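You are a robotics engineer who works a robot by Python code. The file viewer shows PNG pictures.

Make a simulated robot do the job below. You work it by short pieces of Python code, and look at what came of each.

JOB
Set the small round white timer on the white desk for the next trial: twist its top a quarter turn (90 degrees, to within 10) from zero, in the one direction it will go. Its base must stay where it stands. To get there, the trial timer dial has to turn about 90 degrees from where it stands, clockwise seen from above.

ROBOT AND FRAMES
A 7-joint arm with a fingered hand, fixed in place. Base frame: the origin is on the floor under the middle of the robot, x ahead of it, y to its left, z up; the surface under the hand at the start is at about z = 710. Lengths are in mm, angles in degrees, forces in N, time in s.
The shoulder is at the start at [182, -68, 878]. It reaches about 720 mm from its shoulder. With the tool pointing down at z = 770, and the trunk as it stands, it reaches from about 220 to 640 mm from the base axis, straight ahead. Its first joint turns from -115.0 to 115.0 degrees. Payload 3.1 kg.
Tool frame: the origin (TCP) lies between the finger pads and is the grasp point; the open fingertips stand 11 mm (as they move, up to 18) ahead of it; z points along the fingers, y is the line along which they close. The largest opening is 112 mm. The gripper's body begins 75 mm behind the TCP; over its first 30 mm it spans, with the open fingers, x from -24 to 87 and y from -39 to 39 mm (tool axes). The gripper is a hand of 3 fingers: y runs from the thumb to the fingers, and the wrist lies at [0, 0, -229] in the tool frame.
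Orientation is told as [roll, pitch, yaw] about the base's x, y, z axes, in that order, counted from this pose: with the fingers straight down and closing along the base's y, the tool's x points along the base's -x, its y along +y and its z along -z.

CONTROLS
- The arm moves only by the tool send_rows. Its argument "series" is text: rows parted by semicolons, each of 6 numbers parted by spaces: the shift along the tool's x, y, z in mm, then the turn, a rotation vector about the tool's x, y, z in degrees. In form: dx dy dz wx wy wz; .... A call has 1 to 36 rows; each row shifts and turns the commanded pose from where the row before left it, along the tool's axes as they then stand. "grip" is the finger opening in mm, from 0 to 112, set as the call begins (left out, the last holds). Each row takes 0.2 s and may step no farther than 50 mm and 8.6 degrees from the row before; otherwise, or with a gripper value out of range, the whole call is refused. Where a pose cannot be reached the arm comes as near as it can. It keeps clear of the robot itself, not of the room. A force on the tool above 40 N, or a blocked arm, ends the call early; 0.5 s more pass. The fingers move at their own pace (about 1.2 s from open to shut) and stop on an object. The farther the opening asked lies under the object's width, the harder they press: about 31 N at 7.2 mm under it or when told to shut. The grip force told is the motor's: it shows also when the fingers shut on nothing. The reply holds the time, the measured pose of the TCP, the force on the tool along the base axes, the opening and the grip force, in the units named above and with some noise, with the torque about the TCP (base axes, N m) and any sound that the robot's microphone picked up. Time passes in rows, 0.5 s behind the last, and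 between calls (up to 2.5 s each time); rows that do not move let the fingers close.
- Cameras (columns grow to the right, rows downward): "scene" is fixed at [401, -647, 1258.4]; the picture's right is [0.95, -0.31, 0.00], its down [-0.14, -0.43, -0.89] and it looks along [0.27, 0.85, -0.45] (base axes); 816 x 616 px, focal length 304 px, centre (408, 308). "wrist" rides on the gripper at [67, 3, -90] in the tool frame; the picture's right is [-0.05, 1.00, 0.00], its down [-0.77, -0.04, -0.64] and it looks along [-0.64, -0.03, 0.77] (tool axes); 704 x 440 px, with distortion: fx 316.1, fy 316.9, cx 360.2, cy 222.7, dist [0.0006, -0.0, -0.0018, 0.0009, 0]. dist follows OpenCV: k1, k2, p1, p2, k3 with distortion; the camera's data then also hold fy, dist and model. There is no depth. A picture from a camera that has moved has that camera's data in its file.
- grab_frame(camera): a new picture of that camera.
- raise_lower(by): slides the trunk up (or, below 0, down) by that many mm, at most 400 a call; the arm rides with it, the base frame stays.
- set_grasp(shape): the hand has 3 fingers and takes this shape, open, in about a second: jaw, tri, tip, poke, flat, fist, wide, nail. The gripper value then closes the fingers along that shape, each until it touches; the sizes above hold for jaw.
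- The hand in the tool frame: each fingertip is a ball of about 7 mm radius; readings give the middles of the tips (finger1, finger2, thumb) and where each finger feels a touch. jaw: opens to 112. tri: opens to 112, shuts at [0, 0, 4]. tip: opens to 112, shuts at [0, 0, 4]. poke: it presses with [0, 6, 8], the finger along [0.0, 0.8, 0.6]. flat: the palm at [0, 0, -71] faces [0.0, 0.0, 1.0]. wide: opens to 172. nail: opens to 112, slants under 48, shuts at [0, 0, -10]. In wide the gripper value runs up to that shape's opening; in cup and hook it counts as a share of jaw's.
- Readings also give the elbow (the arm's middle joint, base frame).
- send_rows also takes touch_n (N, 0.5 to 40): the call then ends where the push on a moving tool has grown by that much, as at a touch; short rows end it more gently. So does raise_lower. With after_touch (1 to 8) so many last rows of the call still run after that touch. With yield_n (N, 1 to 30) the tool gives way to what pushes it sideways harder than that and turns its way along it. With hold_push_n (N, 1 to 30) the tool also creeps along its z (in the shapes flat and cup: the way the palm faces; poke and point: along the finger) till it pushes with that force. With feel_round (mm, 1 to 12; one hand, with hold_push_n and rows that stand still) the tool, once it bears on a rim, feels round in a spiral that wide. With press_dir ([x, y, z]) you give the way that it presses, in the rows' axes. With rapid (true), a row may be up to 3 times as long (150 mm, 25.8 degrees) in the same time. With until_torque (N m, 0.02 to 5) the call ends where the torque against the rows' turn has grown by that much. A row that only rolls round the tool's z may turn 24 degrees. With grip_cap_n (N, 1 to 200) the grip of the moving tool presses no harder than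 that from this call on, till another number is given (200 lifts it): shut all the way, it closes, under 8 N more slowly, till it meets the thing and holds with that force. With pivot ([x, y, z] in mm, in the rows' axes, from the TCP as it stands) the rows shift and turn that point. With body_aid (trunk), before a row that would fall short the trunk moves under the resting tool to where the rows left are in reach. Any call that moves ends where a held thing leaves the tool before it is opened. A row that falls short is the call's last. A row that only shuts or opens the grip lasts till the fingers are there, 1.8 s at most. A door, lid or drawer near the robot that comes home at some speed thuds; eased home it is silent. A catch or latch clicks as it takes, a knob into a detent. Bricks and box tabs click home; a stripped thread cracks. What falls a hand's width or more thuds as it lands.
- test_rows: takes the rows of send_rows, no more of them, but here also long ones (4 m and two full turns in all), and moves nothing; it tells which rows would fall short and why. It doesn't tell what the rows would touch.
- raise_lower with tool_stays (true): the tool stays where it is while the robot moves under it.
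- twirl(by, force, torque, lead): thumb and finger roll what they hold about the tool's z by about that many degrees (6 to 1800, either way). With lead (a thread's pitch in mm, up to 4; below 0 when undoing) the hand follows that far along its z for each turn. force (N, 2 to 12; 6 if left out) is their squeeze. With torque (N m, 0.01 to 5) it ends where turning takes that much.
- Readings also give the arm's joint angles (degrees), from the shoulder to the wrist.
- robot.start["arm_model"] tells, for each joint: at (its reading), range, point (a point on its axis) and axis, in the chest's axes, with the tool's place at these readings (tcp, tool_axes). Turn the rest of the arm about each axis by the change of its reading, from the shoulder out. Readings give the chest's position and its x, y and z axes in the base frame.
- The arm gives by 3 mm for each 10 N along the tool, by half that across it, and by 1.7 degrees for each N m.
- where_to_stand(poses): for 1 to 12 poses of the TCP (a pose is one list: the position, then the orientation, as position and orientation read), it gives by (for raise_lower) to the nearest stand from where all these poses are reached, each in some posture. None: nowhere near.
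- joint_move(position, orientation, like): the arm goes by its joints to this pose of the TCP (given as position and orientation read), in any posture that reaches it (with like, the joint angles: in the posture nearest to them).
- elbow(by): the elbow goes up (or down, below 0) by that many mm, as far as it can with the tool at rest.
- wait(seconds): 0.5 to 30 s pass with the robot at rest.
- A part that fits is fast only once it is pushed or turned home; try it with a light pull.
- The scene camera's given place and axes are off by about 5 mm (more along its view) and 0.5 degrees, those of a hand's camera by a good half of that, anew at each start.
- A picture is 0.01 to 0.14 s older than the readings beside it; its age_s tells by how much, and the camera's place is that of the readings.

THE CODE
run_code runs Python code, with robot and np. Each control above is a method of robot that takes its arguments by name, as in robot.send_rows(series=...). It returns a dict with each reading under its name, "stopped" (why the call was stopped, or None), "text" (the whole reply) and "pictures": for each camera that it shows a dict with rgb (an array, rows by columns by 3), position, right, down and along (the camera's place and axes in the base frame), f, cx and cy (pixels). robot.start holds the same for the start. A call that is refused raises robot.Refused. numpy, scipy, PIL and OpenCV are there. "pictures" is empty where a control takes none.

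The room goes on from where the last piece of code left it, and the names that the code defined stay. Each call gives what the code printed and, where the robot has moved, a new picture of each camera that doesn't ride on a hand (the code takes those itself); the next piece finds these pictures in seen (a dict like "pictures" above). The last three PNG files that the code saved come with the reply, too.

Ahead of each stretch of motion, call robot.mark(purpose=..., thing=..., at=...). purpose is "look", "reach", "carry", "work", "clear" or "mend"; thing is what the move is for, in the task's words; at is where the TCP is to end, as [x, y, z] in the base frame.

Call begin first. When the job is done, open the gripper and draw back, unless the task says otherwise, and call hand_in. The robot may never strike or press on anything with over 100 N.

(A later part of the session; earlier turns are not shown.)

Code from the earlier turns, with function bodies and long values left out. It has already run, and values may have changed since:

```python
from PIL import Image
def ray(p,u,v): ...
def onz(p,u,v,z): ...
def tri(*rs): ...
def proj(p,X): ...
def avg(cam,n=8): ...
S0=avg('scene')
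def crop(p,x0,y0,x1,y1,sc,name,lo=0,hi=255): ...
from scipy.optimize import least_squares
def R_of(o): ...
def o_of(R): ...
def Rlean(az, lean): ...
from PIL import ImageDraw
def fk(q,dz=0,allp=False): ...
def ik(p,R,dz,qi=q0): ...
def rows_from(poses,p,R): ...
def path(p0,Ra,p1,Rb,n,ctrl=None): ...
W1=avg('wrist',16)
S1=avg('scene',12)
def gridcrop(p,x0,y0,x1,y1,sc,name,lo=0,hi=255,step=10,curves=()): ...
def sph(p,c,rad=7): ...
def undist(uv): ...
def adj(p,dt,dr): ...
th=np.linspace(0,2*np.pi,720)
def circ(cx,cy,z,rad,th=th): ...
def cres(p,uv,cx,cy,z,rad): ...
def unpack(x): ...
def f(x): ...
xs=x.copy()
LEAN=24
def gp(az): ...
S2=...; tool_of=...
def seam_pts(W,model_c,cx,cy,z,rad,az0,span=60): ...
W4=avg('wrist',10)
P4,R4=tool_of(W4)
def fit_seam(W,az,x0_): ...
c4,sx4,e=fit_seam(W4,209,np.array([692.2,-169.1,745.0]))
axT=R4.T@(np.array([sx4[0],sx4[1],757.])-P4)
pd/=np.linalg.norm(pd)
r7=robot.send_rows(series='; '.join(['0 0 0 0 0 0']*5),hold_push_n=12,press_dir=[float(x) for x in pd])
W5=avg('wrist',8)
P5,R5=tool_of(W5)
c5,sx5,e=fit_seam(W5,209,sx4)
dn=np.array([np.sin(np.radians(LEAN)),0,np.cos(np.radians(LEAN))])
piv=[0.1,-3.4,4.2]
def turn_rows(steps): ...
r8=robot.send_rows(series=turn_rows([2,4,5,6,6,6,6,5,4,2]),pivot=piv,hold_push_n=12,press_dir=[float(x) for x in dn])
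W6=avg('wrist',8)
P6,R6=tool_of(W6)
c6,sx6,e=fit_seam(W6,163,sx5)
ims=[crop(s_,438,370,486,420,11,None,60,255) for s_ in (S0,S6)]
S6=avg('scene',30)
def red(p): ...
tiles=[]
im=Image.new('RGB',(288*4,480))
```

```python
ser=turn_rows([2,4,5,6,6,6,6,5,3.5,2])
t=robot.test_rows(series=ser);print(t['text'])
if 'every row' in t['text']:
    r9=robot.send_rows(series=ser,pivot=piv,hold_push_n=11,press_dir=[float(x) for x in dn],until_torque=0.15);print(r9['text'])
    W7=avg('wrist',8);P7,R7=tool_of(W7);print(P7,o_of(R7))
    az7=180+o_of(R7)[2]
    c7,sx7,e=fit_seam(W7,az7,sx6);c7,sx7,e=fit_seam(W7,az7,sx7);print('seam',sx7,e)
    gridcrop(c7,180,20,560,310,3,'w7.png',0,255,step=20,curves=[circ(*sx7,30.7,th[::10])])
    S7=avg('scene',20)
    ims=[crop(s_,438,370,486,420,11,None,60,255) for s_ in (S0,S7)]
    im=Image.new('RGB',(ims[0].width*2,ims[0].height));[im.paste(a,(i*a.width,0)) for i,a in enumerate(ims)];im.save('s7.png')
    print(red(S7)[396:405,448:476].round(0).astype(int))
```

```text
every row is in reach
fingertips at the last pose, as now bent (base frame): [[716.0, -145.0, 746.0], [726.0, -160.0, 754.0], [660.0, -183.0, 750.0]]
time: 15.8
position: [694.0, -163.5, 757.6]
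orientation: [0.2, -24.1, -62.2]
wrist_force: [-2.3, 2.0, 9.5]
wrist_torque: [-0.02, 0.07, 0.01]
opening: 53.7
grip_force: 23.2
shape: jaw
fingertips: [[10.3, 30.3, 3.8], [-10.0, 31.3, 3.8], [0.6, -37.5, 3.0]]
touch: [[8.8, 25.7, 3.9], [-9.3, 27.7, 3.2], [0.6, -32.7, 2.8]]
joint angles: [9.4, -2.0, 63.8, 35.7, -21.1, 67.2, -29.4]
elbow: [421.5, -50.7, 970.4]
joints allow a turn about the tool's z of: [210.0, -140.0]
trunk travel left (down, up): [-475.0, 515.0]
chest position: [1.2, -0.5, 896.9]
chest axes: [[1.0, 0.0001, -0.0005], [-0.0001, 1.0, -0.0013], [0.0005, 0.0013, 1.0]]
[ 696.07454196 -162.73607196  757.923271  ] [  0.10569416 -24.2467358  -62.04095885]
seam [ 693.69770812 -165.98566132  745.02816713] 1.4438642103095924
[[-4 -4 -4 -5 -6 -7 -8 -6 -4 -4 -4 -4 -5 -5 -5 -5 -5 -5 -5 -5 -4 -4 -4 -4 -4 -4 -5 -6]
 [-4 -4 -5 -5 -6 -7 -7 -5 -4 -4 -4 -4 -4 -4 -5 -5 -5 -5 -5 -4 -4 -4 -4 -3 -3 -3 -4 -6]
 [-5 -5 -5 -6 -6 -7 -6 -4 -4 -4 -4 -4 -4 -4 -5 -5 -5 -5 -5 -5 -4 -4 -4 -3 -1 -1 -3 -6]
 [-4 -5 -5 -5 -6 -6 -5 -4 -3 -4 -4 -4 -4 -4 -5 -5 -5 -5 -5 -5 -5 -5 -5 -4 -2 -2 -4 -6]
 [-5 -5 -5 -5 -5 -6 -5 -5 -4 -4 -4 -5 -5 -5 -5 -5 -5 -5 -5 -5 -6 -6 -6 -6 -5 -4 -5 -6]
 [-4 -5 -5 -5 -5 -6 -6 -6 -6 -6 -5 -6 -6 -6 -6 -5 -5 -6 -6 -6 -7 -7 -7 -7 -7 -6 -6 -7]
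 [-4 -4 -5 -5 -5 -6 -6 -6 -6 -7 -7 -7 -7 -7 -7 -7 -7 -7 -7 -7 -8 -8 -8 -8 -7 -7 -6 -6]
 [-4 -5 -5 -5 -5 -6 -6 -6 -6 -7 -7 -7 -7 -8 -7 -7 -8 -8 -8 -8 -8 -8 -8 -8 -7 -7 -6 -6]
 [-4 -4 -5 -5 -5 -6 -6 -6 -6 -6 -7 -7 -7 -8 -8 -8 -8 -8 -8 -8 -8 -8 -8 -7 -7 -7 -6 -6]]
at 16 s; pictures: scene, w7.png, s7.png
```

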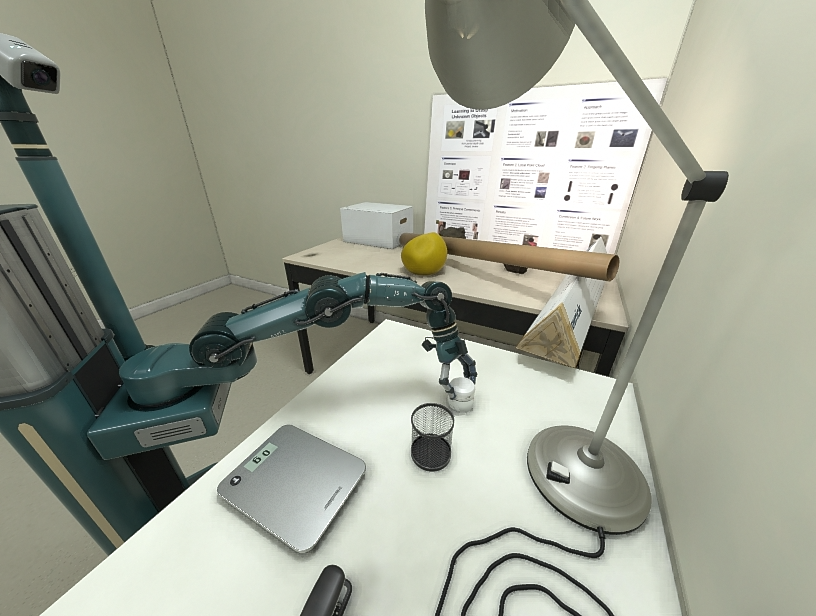

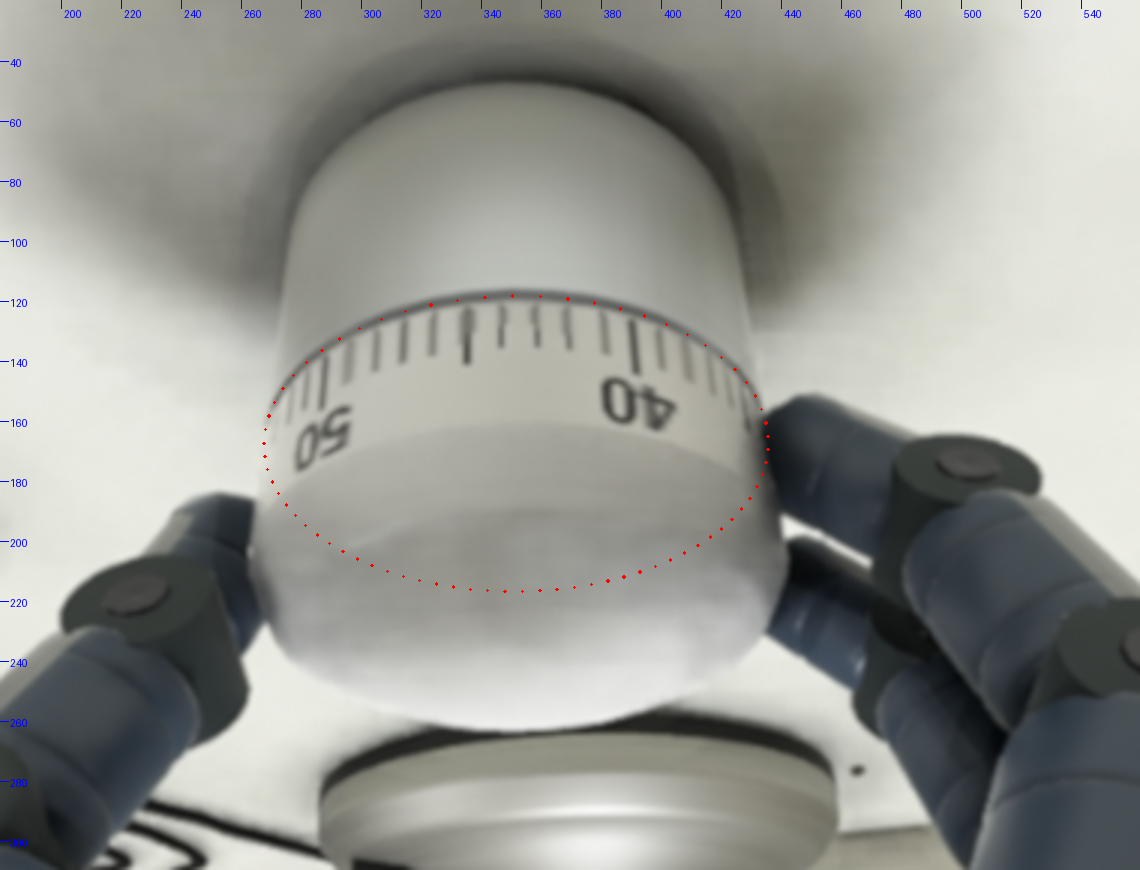

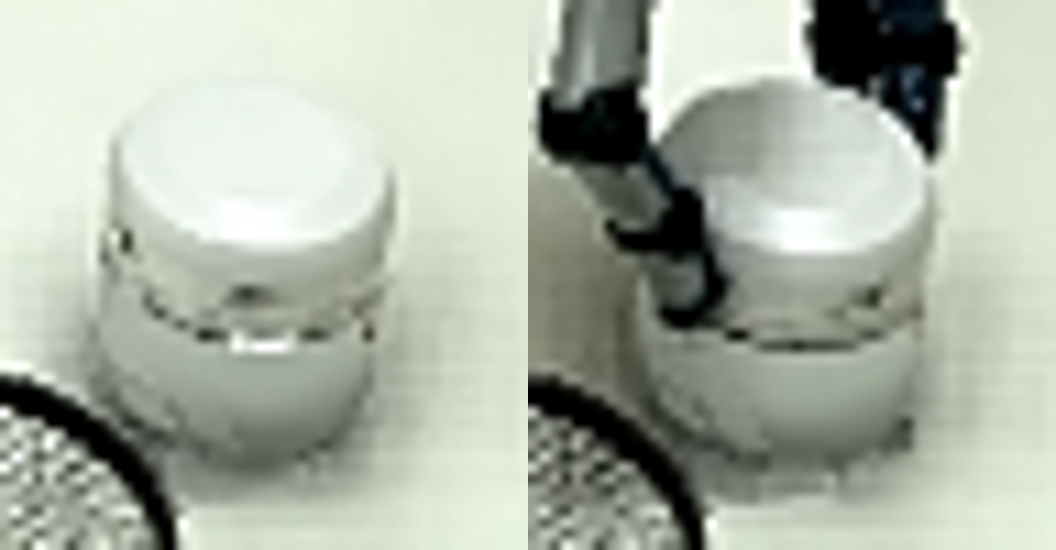

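```python
endp=P7+np.array([-62,42,105.])
robot.mark(purpose="clear",thing="timer",at=[round(float(x),1) for x in endp])
pa=P7+np.array([0,0,1.])
back=[(pa,R7)]+path(pa,R7,endp,R7,8,pa-55*R7[:,2])
ser=rows_from(back,P7,R7)
t=robot.test_rows(series=ser);print(t['text'])
if 'every row' in t['text']:
    ra=robot.send_rows(series='%.2f %.2f %.2f 0 0 0'%tuple(-3.3*dn));print(ra['wrist_force'],ra['position'])
    rb=robot.send_rows(series=ser,grip=92);print(rb['text'])
    W8=avg('wrist',10);S8=avg('scene',30)
    crop(W8,0,0,704,440,2,'w8.png')
    ims=[crop(s_,438,370,486,420,11,None,60,255) for s_ in (S0,S8)]
    im=Image.new('RGB',(ims[0].width*2,ims[0].height));[im.paste(a,(i*a.width,0)) for i,a in enumerate(ims)];im.save('s8.png')
    print(red(S8)[394:405,448:476].round(0).astype(int))
```

```text
every row is in reach
fingertips at the last pose, as now bent (base frame): [[657.0, -104.0, 851.0], [667.0, -119.0, 859.0], [601.0, -143.0, 856.0]]
[-1.1, 1.2, 2.9] [695.8, -164.0, 760.3]
time: 20.4
position: [634.1, -122.8, 861.7]
orientation: [0.3, -23.6, -62.7]
wrist_force: [1.3, 0.5, 0.2]
wrist_torque: [0.0, -0.03, 0.0]
opening: 89.3
grip_force: 0.0
shape: jaw
fingertips: [[10.3, 52.1, 3.6], [-10.0, 53.2, 3.9], [0.5, -53.5, 3.5]]
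joint angles: [8.3, -4.9, 34.7, 63.5, -21.3, 70.0, -25.5]
elbow: [359.1, -28.2, 1074.0]
joints allow a turn about the tool's z of: [210.0, -150.0]
trunk travel left (down, up): [-475.0, 515.0]
chest position: [2.0, 0.6, 898.7]
chest axes: [[1.0, 0.0, -0.002], [0.0, 1.0, -0.0007], [0.002, 0.0007, 1.0]]
[[-6 -6 -5 -5 -5 -4 -5 -5 -5 -5 -5 -6 -6 -6 -6 -6 -6 -6 -6 -6 -6 -6 -6 -5 -5 -5 -5 -6]
 [-7 -6 -6 -5 -5 -5 -5 -5 -5 -5 -5 -6 -6 -6 -6 -6 -6 -6 -6 -6 -5 -5 -5 -5 -5 -5 -5 -6]
 [-7 -6 -6 -6 -5 -5 -4 -5 -5 -5 -5 -5 -5 -5 -6 -6 -6 -5 -5 -5 -5 -5 -4 -4 -4 -5 -5 -6]
 [-6 -7 -7 -6 -6 -5 -5 -5 -5 -5 -5 -5 -5 -5 -5 -5 -5 -5 -5 -5 -5 -5 -4 -4 -4 -4 -5 -6]
 [-6 -6 -7 -7 -7 -6 -5 -5 -5 -5 -5 -5 -5 -5 -5 -5 -5 -5 -5 -5 -5 -5 -5 -5 -4 -3 -3 -5]
 [-7 -7 -7 -7 -7 -7 -6 -6 -5 -5 -5 -5 -5 -5 -5 -5 -5 -5 -5 -5 -5 -5 -5 -5 -4 -3 -3 -5]
 [-7 -7 -7 -7 -7 -7 -7 -6 -6 -6 -5 -5 -5 -5 -5 -6 -6 -6 -5 -5 -5 -6 -6 -6 -6 -5 -4 -5]
 [-6 -6 -7 -7 -7 -7 -7 -7 -7 -7 -6 -6 -6 -6 -6 -7 -7 -7 -6 -6 -6 -6 -7 -7 -7 -7 -6 -6]
 [-6 -6 -7 -7 -7 -7 -7 -8 -8 -7 -7 -7 -7 -7 -8 -8 -8 -8 -7 -7 -7 -7 -8 -8 -8 -7 -7 -7]
 [-6 -6 -6 -7 -7 -7 -7 -7 -7 -7 -7 -7 -7 -8 -8 -8 -8 -8 -8 -8 -8 -8 -8 -8 -8 -7 -7 -7]
 [-5 -6 -6 -7 -7 -7 -7 -7 -7 -7 -7 -7 -8 -8 -8 -8 -8 -8 -8 -8 -8 -8 -8 -8 -7 -7 -7 -6]]
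at 20 s; pictures: scene, w8.png, s8.png
```

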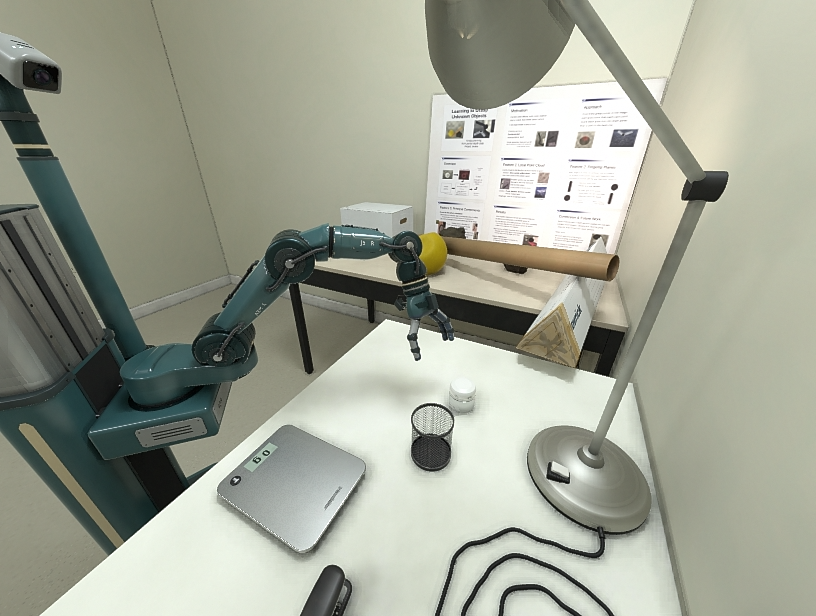

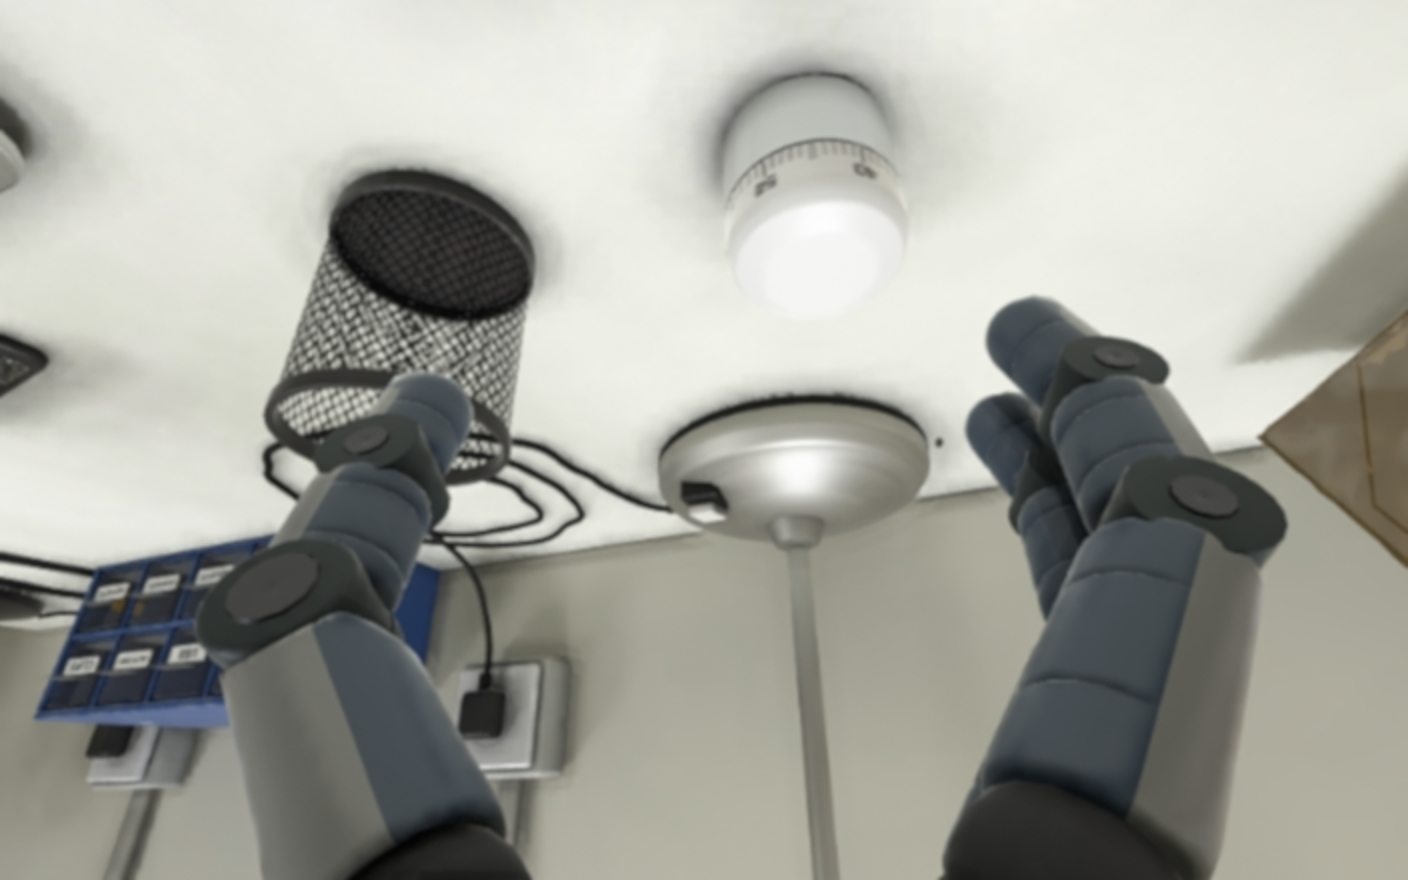

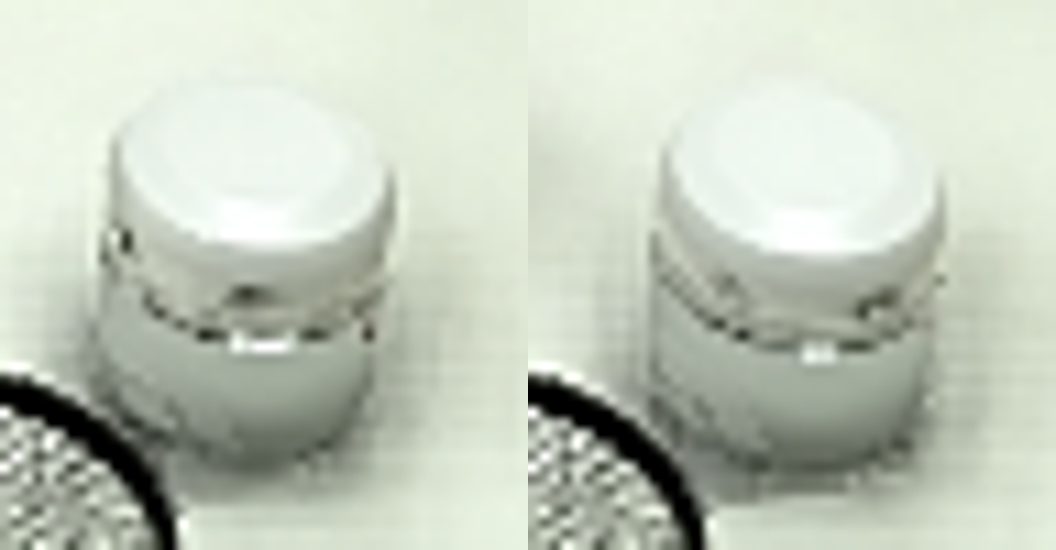

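```python
from scipy.ndimage import map_coordinates
def dial(W,x0_):
    c=adj(W,xs[0:3],xs[3:6]);az=np.degrees(np.arctan2(*(c['position'][:2]-x0_[:2])[::-1]))%360
    y=np.array(x0_,float)
    for k in range(3):
        sp=undist(seam_pts(W,c,*y,30.7,az,50))
        y=least_squares(lambda y:cres(c,sp,y[0],y[1],y[2],30.7),y,loss='cauchy',f_scale=.3).x
    aa=np.arange(az-60,az+60,.125);hs=np.arange(18,-14,-.125)
    gi=np.asarray(W['rgb']).astype(float)
    rows_=[]
    for h in hs:
        uv=proj(c,circ(y[0],y[1],y[2]+h,30.7,np.radians(aa)));rows_.append(np.stack([map_coordinates(gi[...,k],[uv[:,1],uv[:,0]],order=1) for k in range(3)],1))
    A=np.array(rows_);g_=A.mean(2)
    num=g_[(hs>8.5)&(hs<14.5)].mean(0)
    from scipy.ndimage import gaussian_filter1d as gf
    s=gf(num,24)-gf(num,120)
    i=np.argsort(s);m1=aa[i[0]];m2=aa[[j for j in i if abs(aa[j]-m1)>30][0]]
    im=Image.fromarray(np.clip((A-80)*1.5,0,255).astype(np.uint8));d=ImageDraw.Draw(im)
    for a in range(int(aa[0]//10+1)*10,int(aa[-1]),10): d.line([((a-aa[0])*8,170),((a-aa[0])*8,185)],fill='red');d.text(((a-aa[0])*8-8,188),str(a),fill='red')
    return y,sorted([m1,m2]),im
o=[dial(W1,np.array([690.6,-166.3,743.6])),dial(W5,sx5),dial(W7,sx7),dial(W8,np.array([695,-167,744.]))]
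for y,m,_ in o: print(y.round(1),np.round(m,1))
im=Image.new('RGB',(960,256*4));[im.paste(a[2],(0,256*i)) for i,a in enumerate(o)];im.save('dial.png')
cs=adj(S8,xs[6:9],xs[9:12])
for nm,(cx,cy),s_ in (('start',o[0][0][:2],S0),('held',o[2][0][:2],S7),('end',o[3][0][:2],S8)):
    rr=red(s_)[396:403,469:477];rr=np.clip(rr-np.median(rr,axis=1,keepdims=True)-.5,0,None);vv,uu=np.mgrid[396:403,469:477]
    print(nm,'red at',(rr*uu).sum()/rr.sum(),(rr*vv).sum()/rr.sum(),'model 290/304.6/320',proj(cs,circ(cx,cy,740.5,31,np.radians([290,304.6,320]))).round(1).tolist())
df=np.abs(S8['rgb']-S0['rgb']).mean(2);Image.fromarray(np.clip(df*4,0,255).astype(np.uint8)).save('diff.png')
```

```text
[ 691.1 -166.6  742.8] [183.2 244.4]
[ 691.6 -169.6  744.2] [145.6 243. ]
[ 693.7 -165.9  745.1] [ 54.5 151.9]
[ 694.6 -168.8  744.8] [ 92.2 154.6]
start red at 470.96588486140723 399.0149253731343 model 290/304.6/320 [[469.6, 399.7], [471.6, 397.9], [472.8, 395.7]]
held red at 472.64062499999994 398.6093749999999 model 290/304.6/320 [[470.5, 399.2], [472.4, 397.5], [473.6, 395.2]]
end red at 473.56506849315076 398.8767123287671 model 290/304.6/320 [[471.5, 400.0], [473.4, 398.3], [474.6, 396.0]]
at 20 s; pictures: dial.png, diff.png
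```

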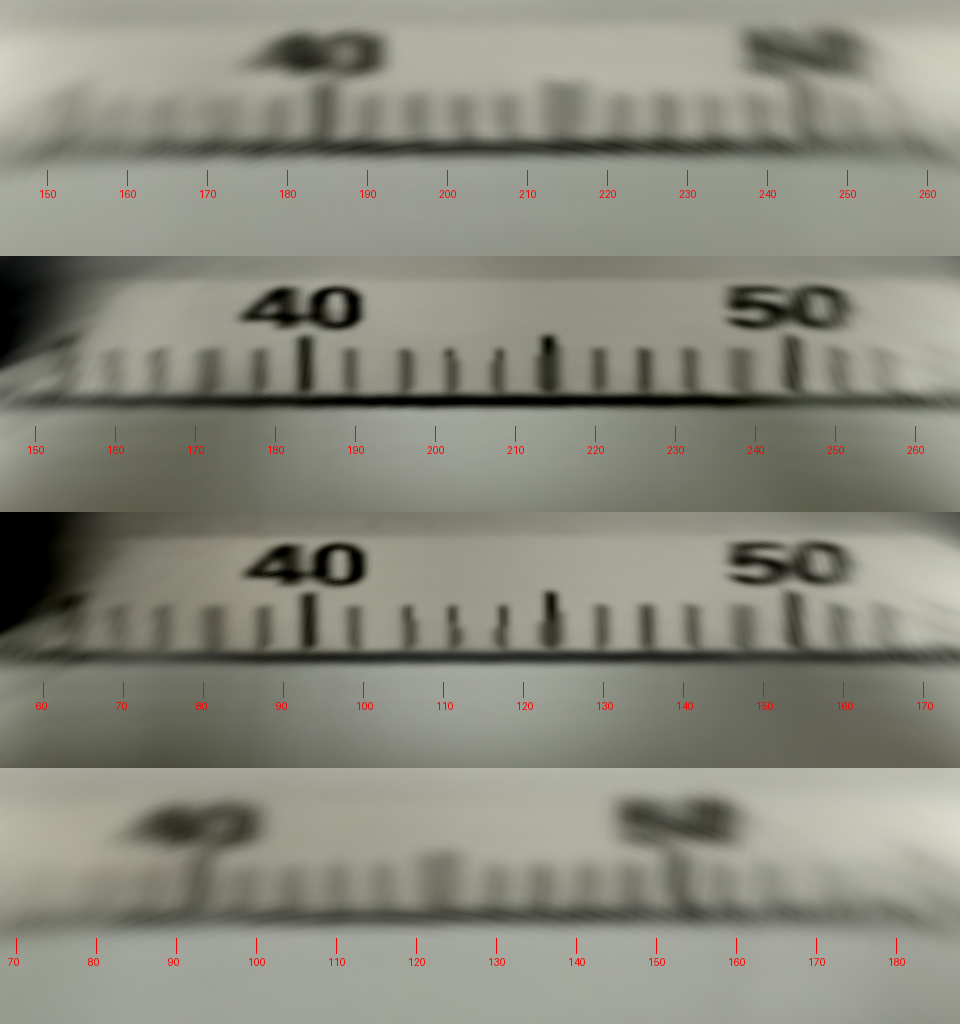

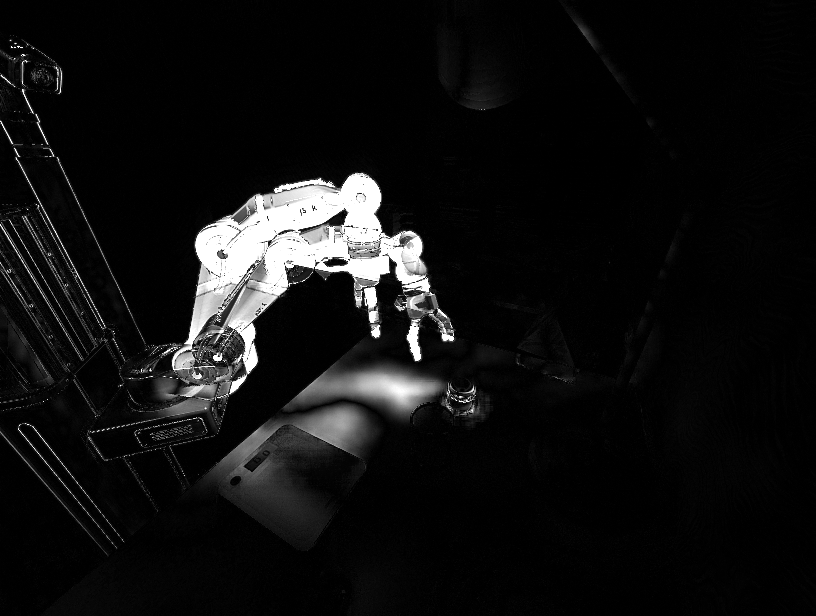

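Request:
hand_in()

```text
Handed in.
```

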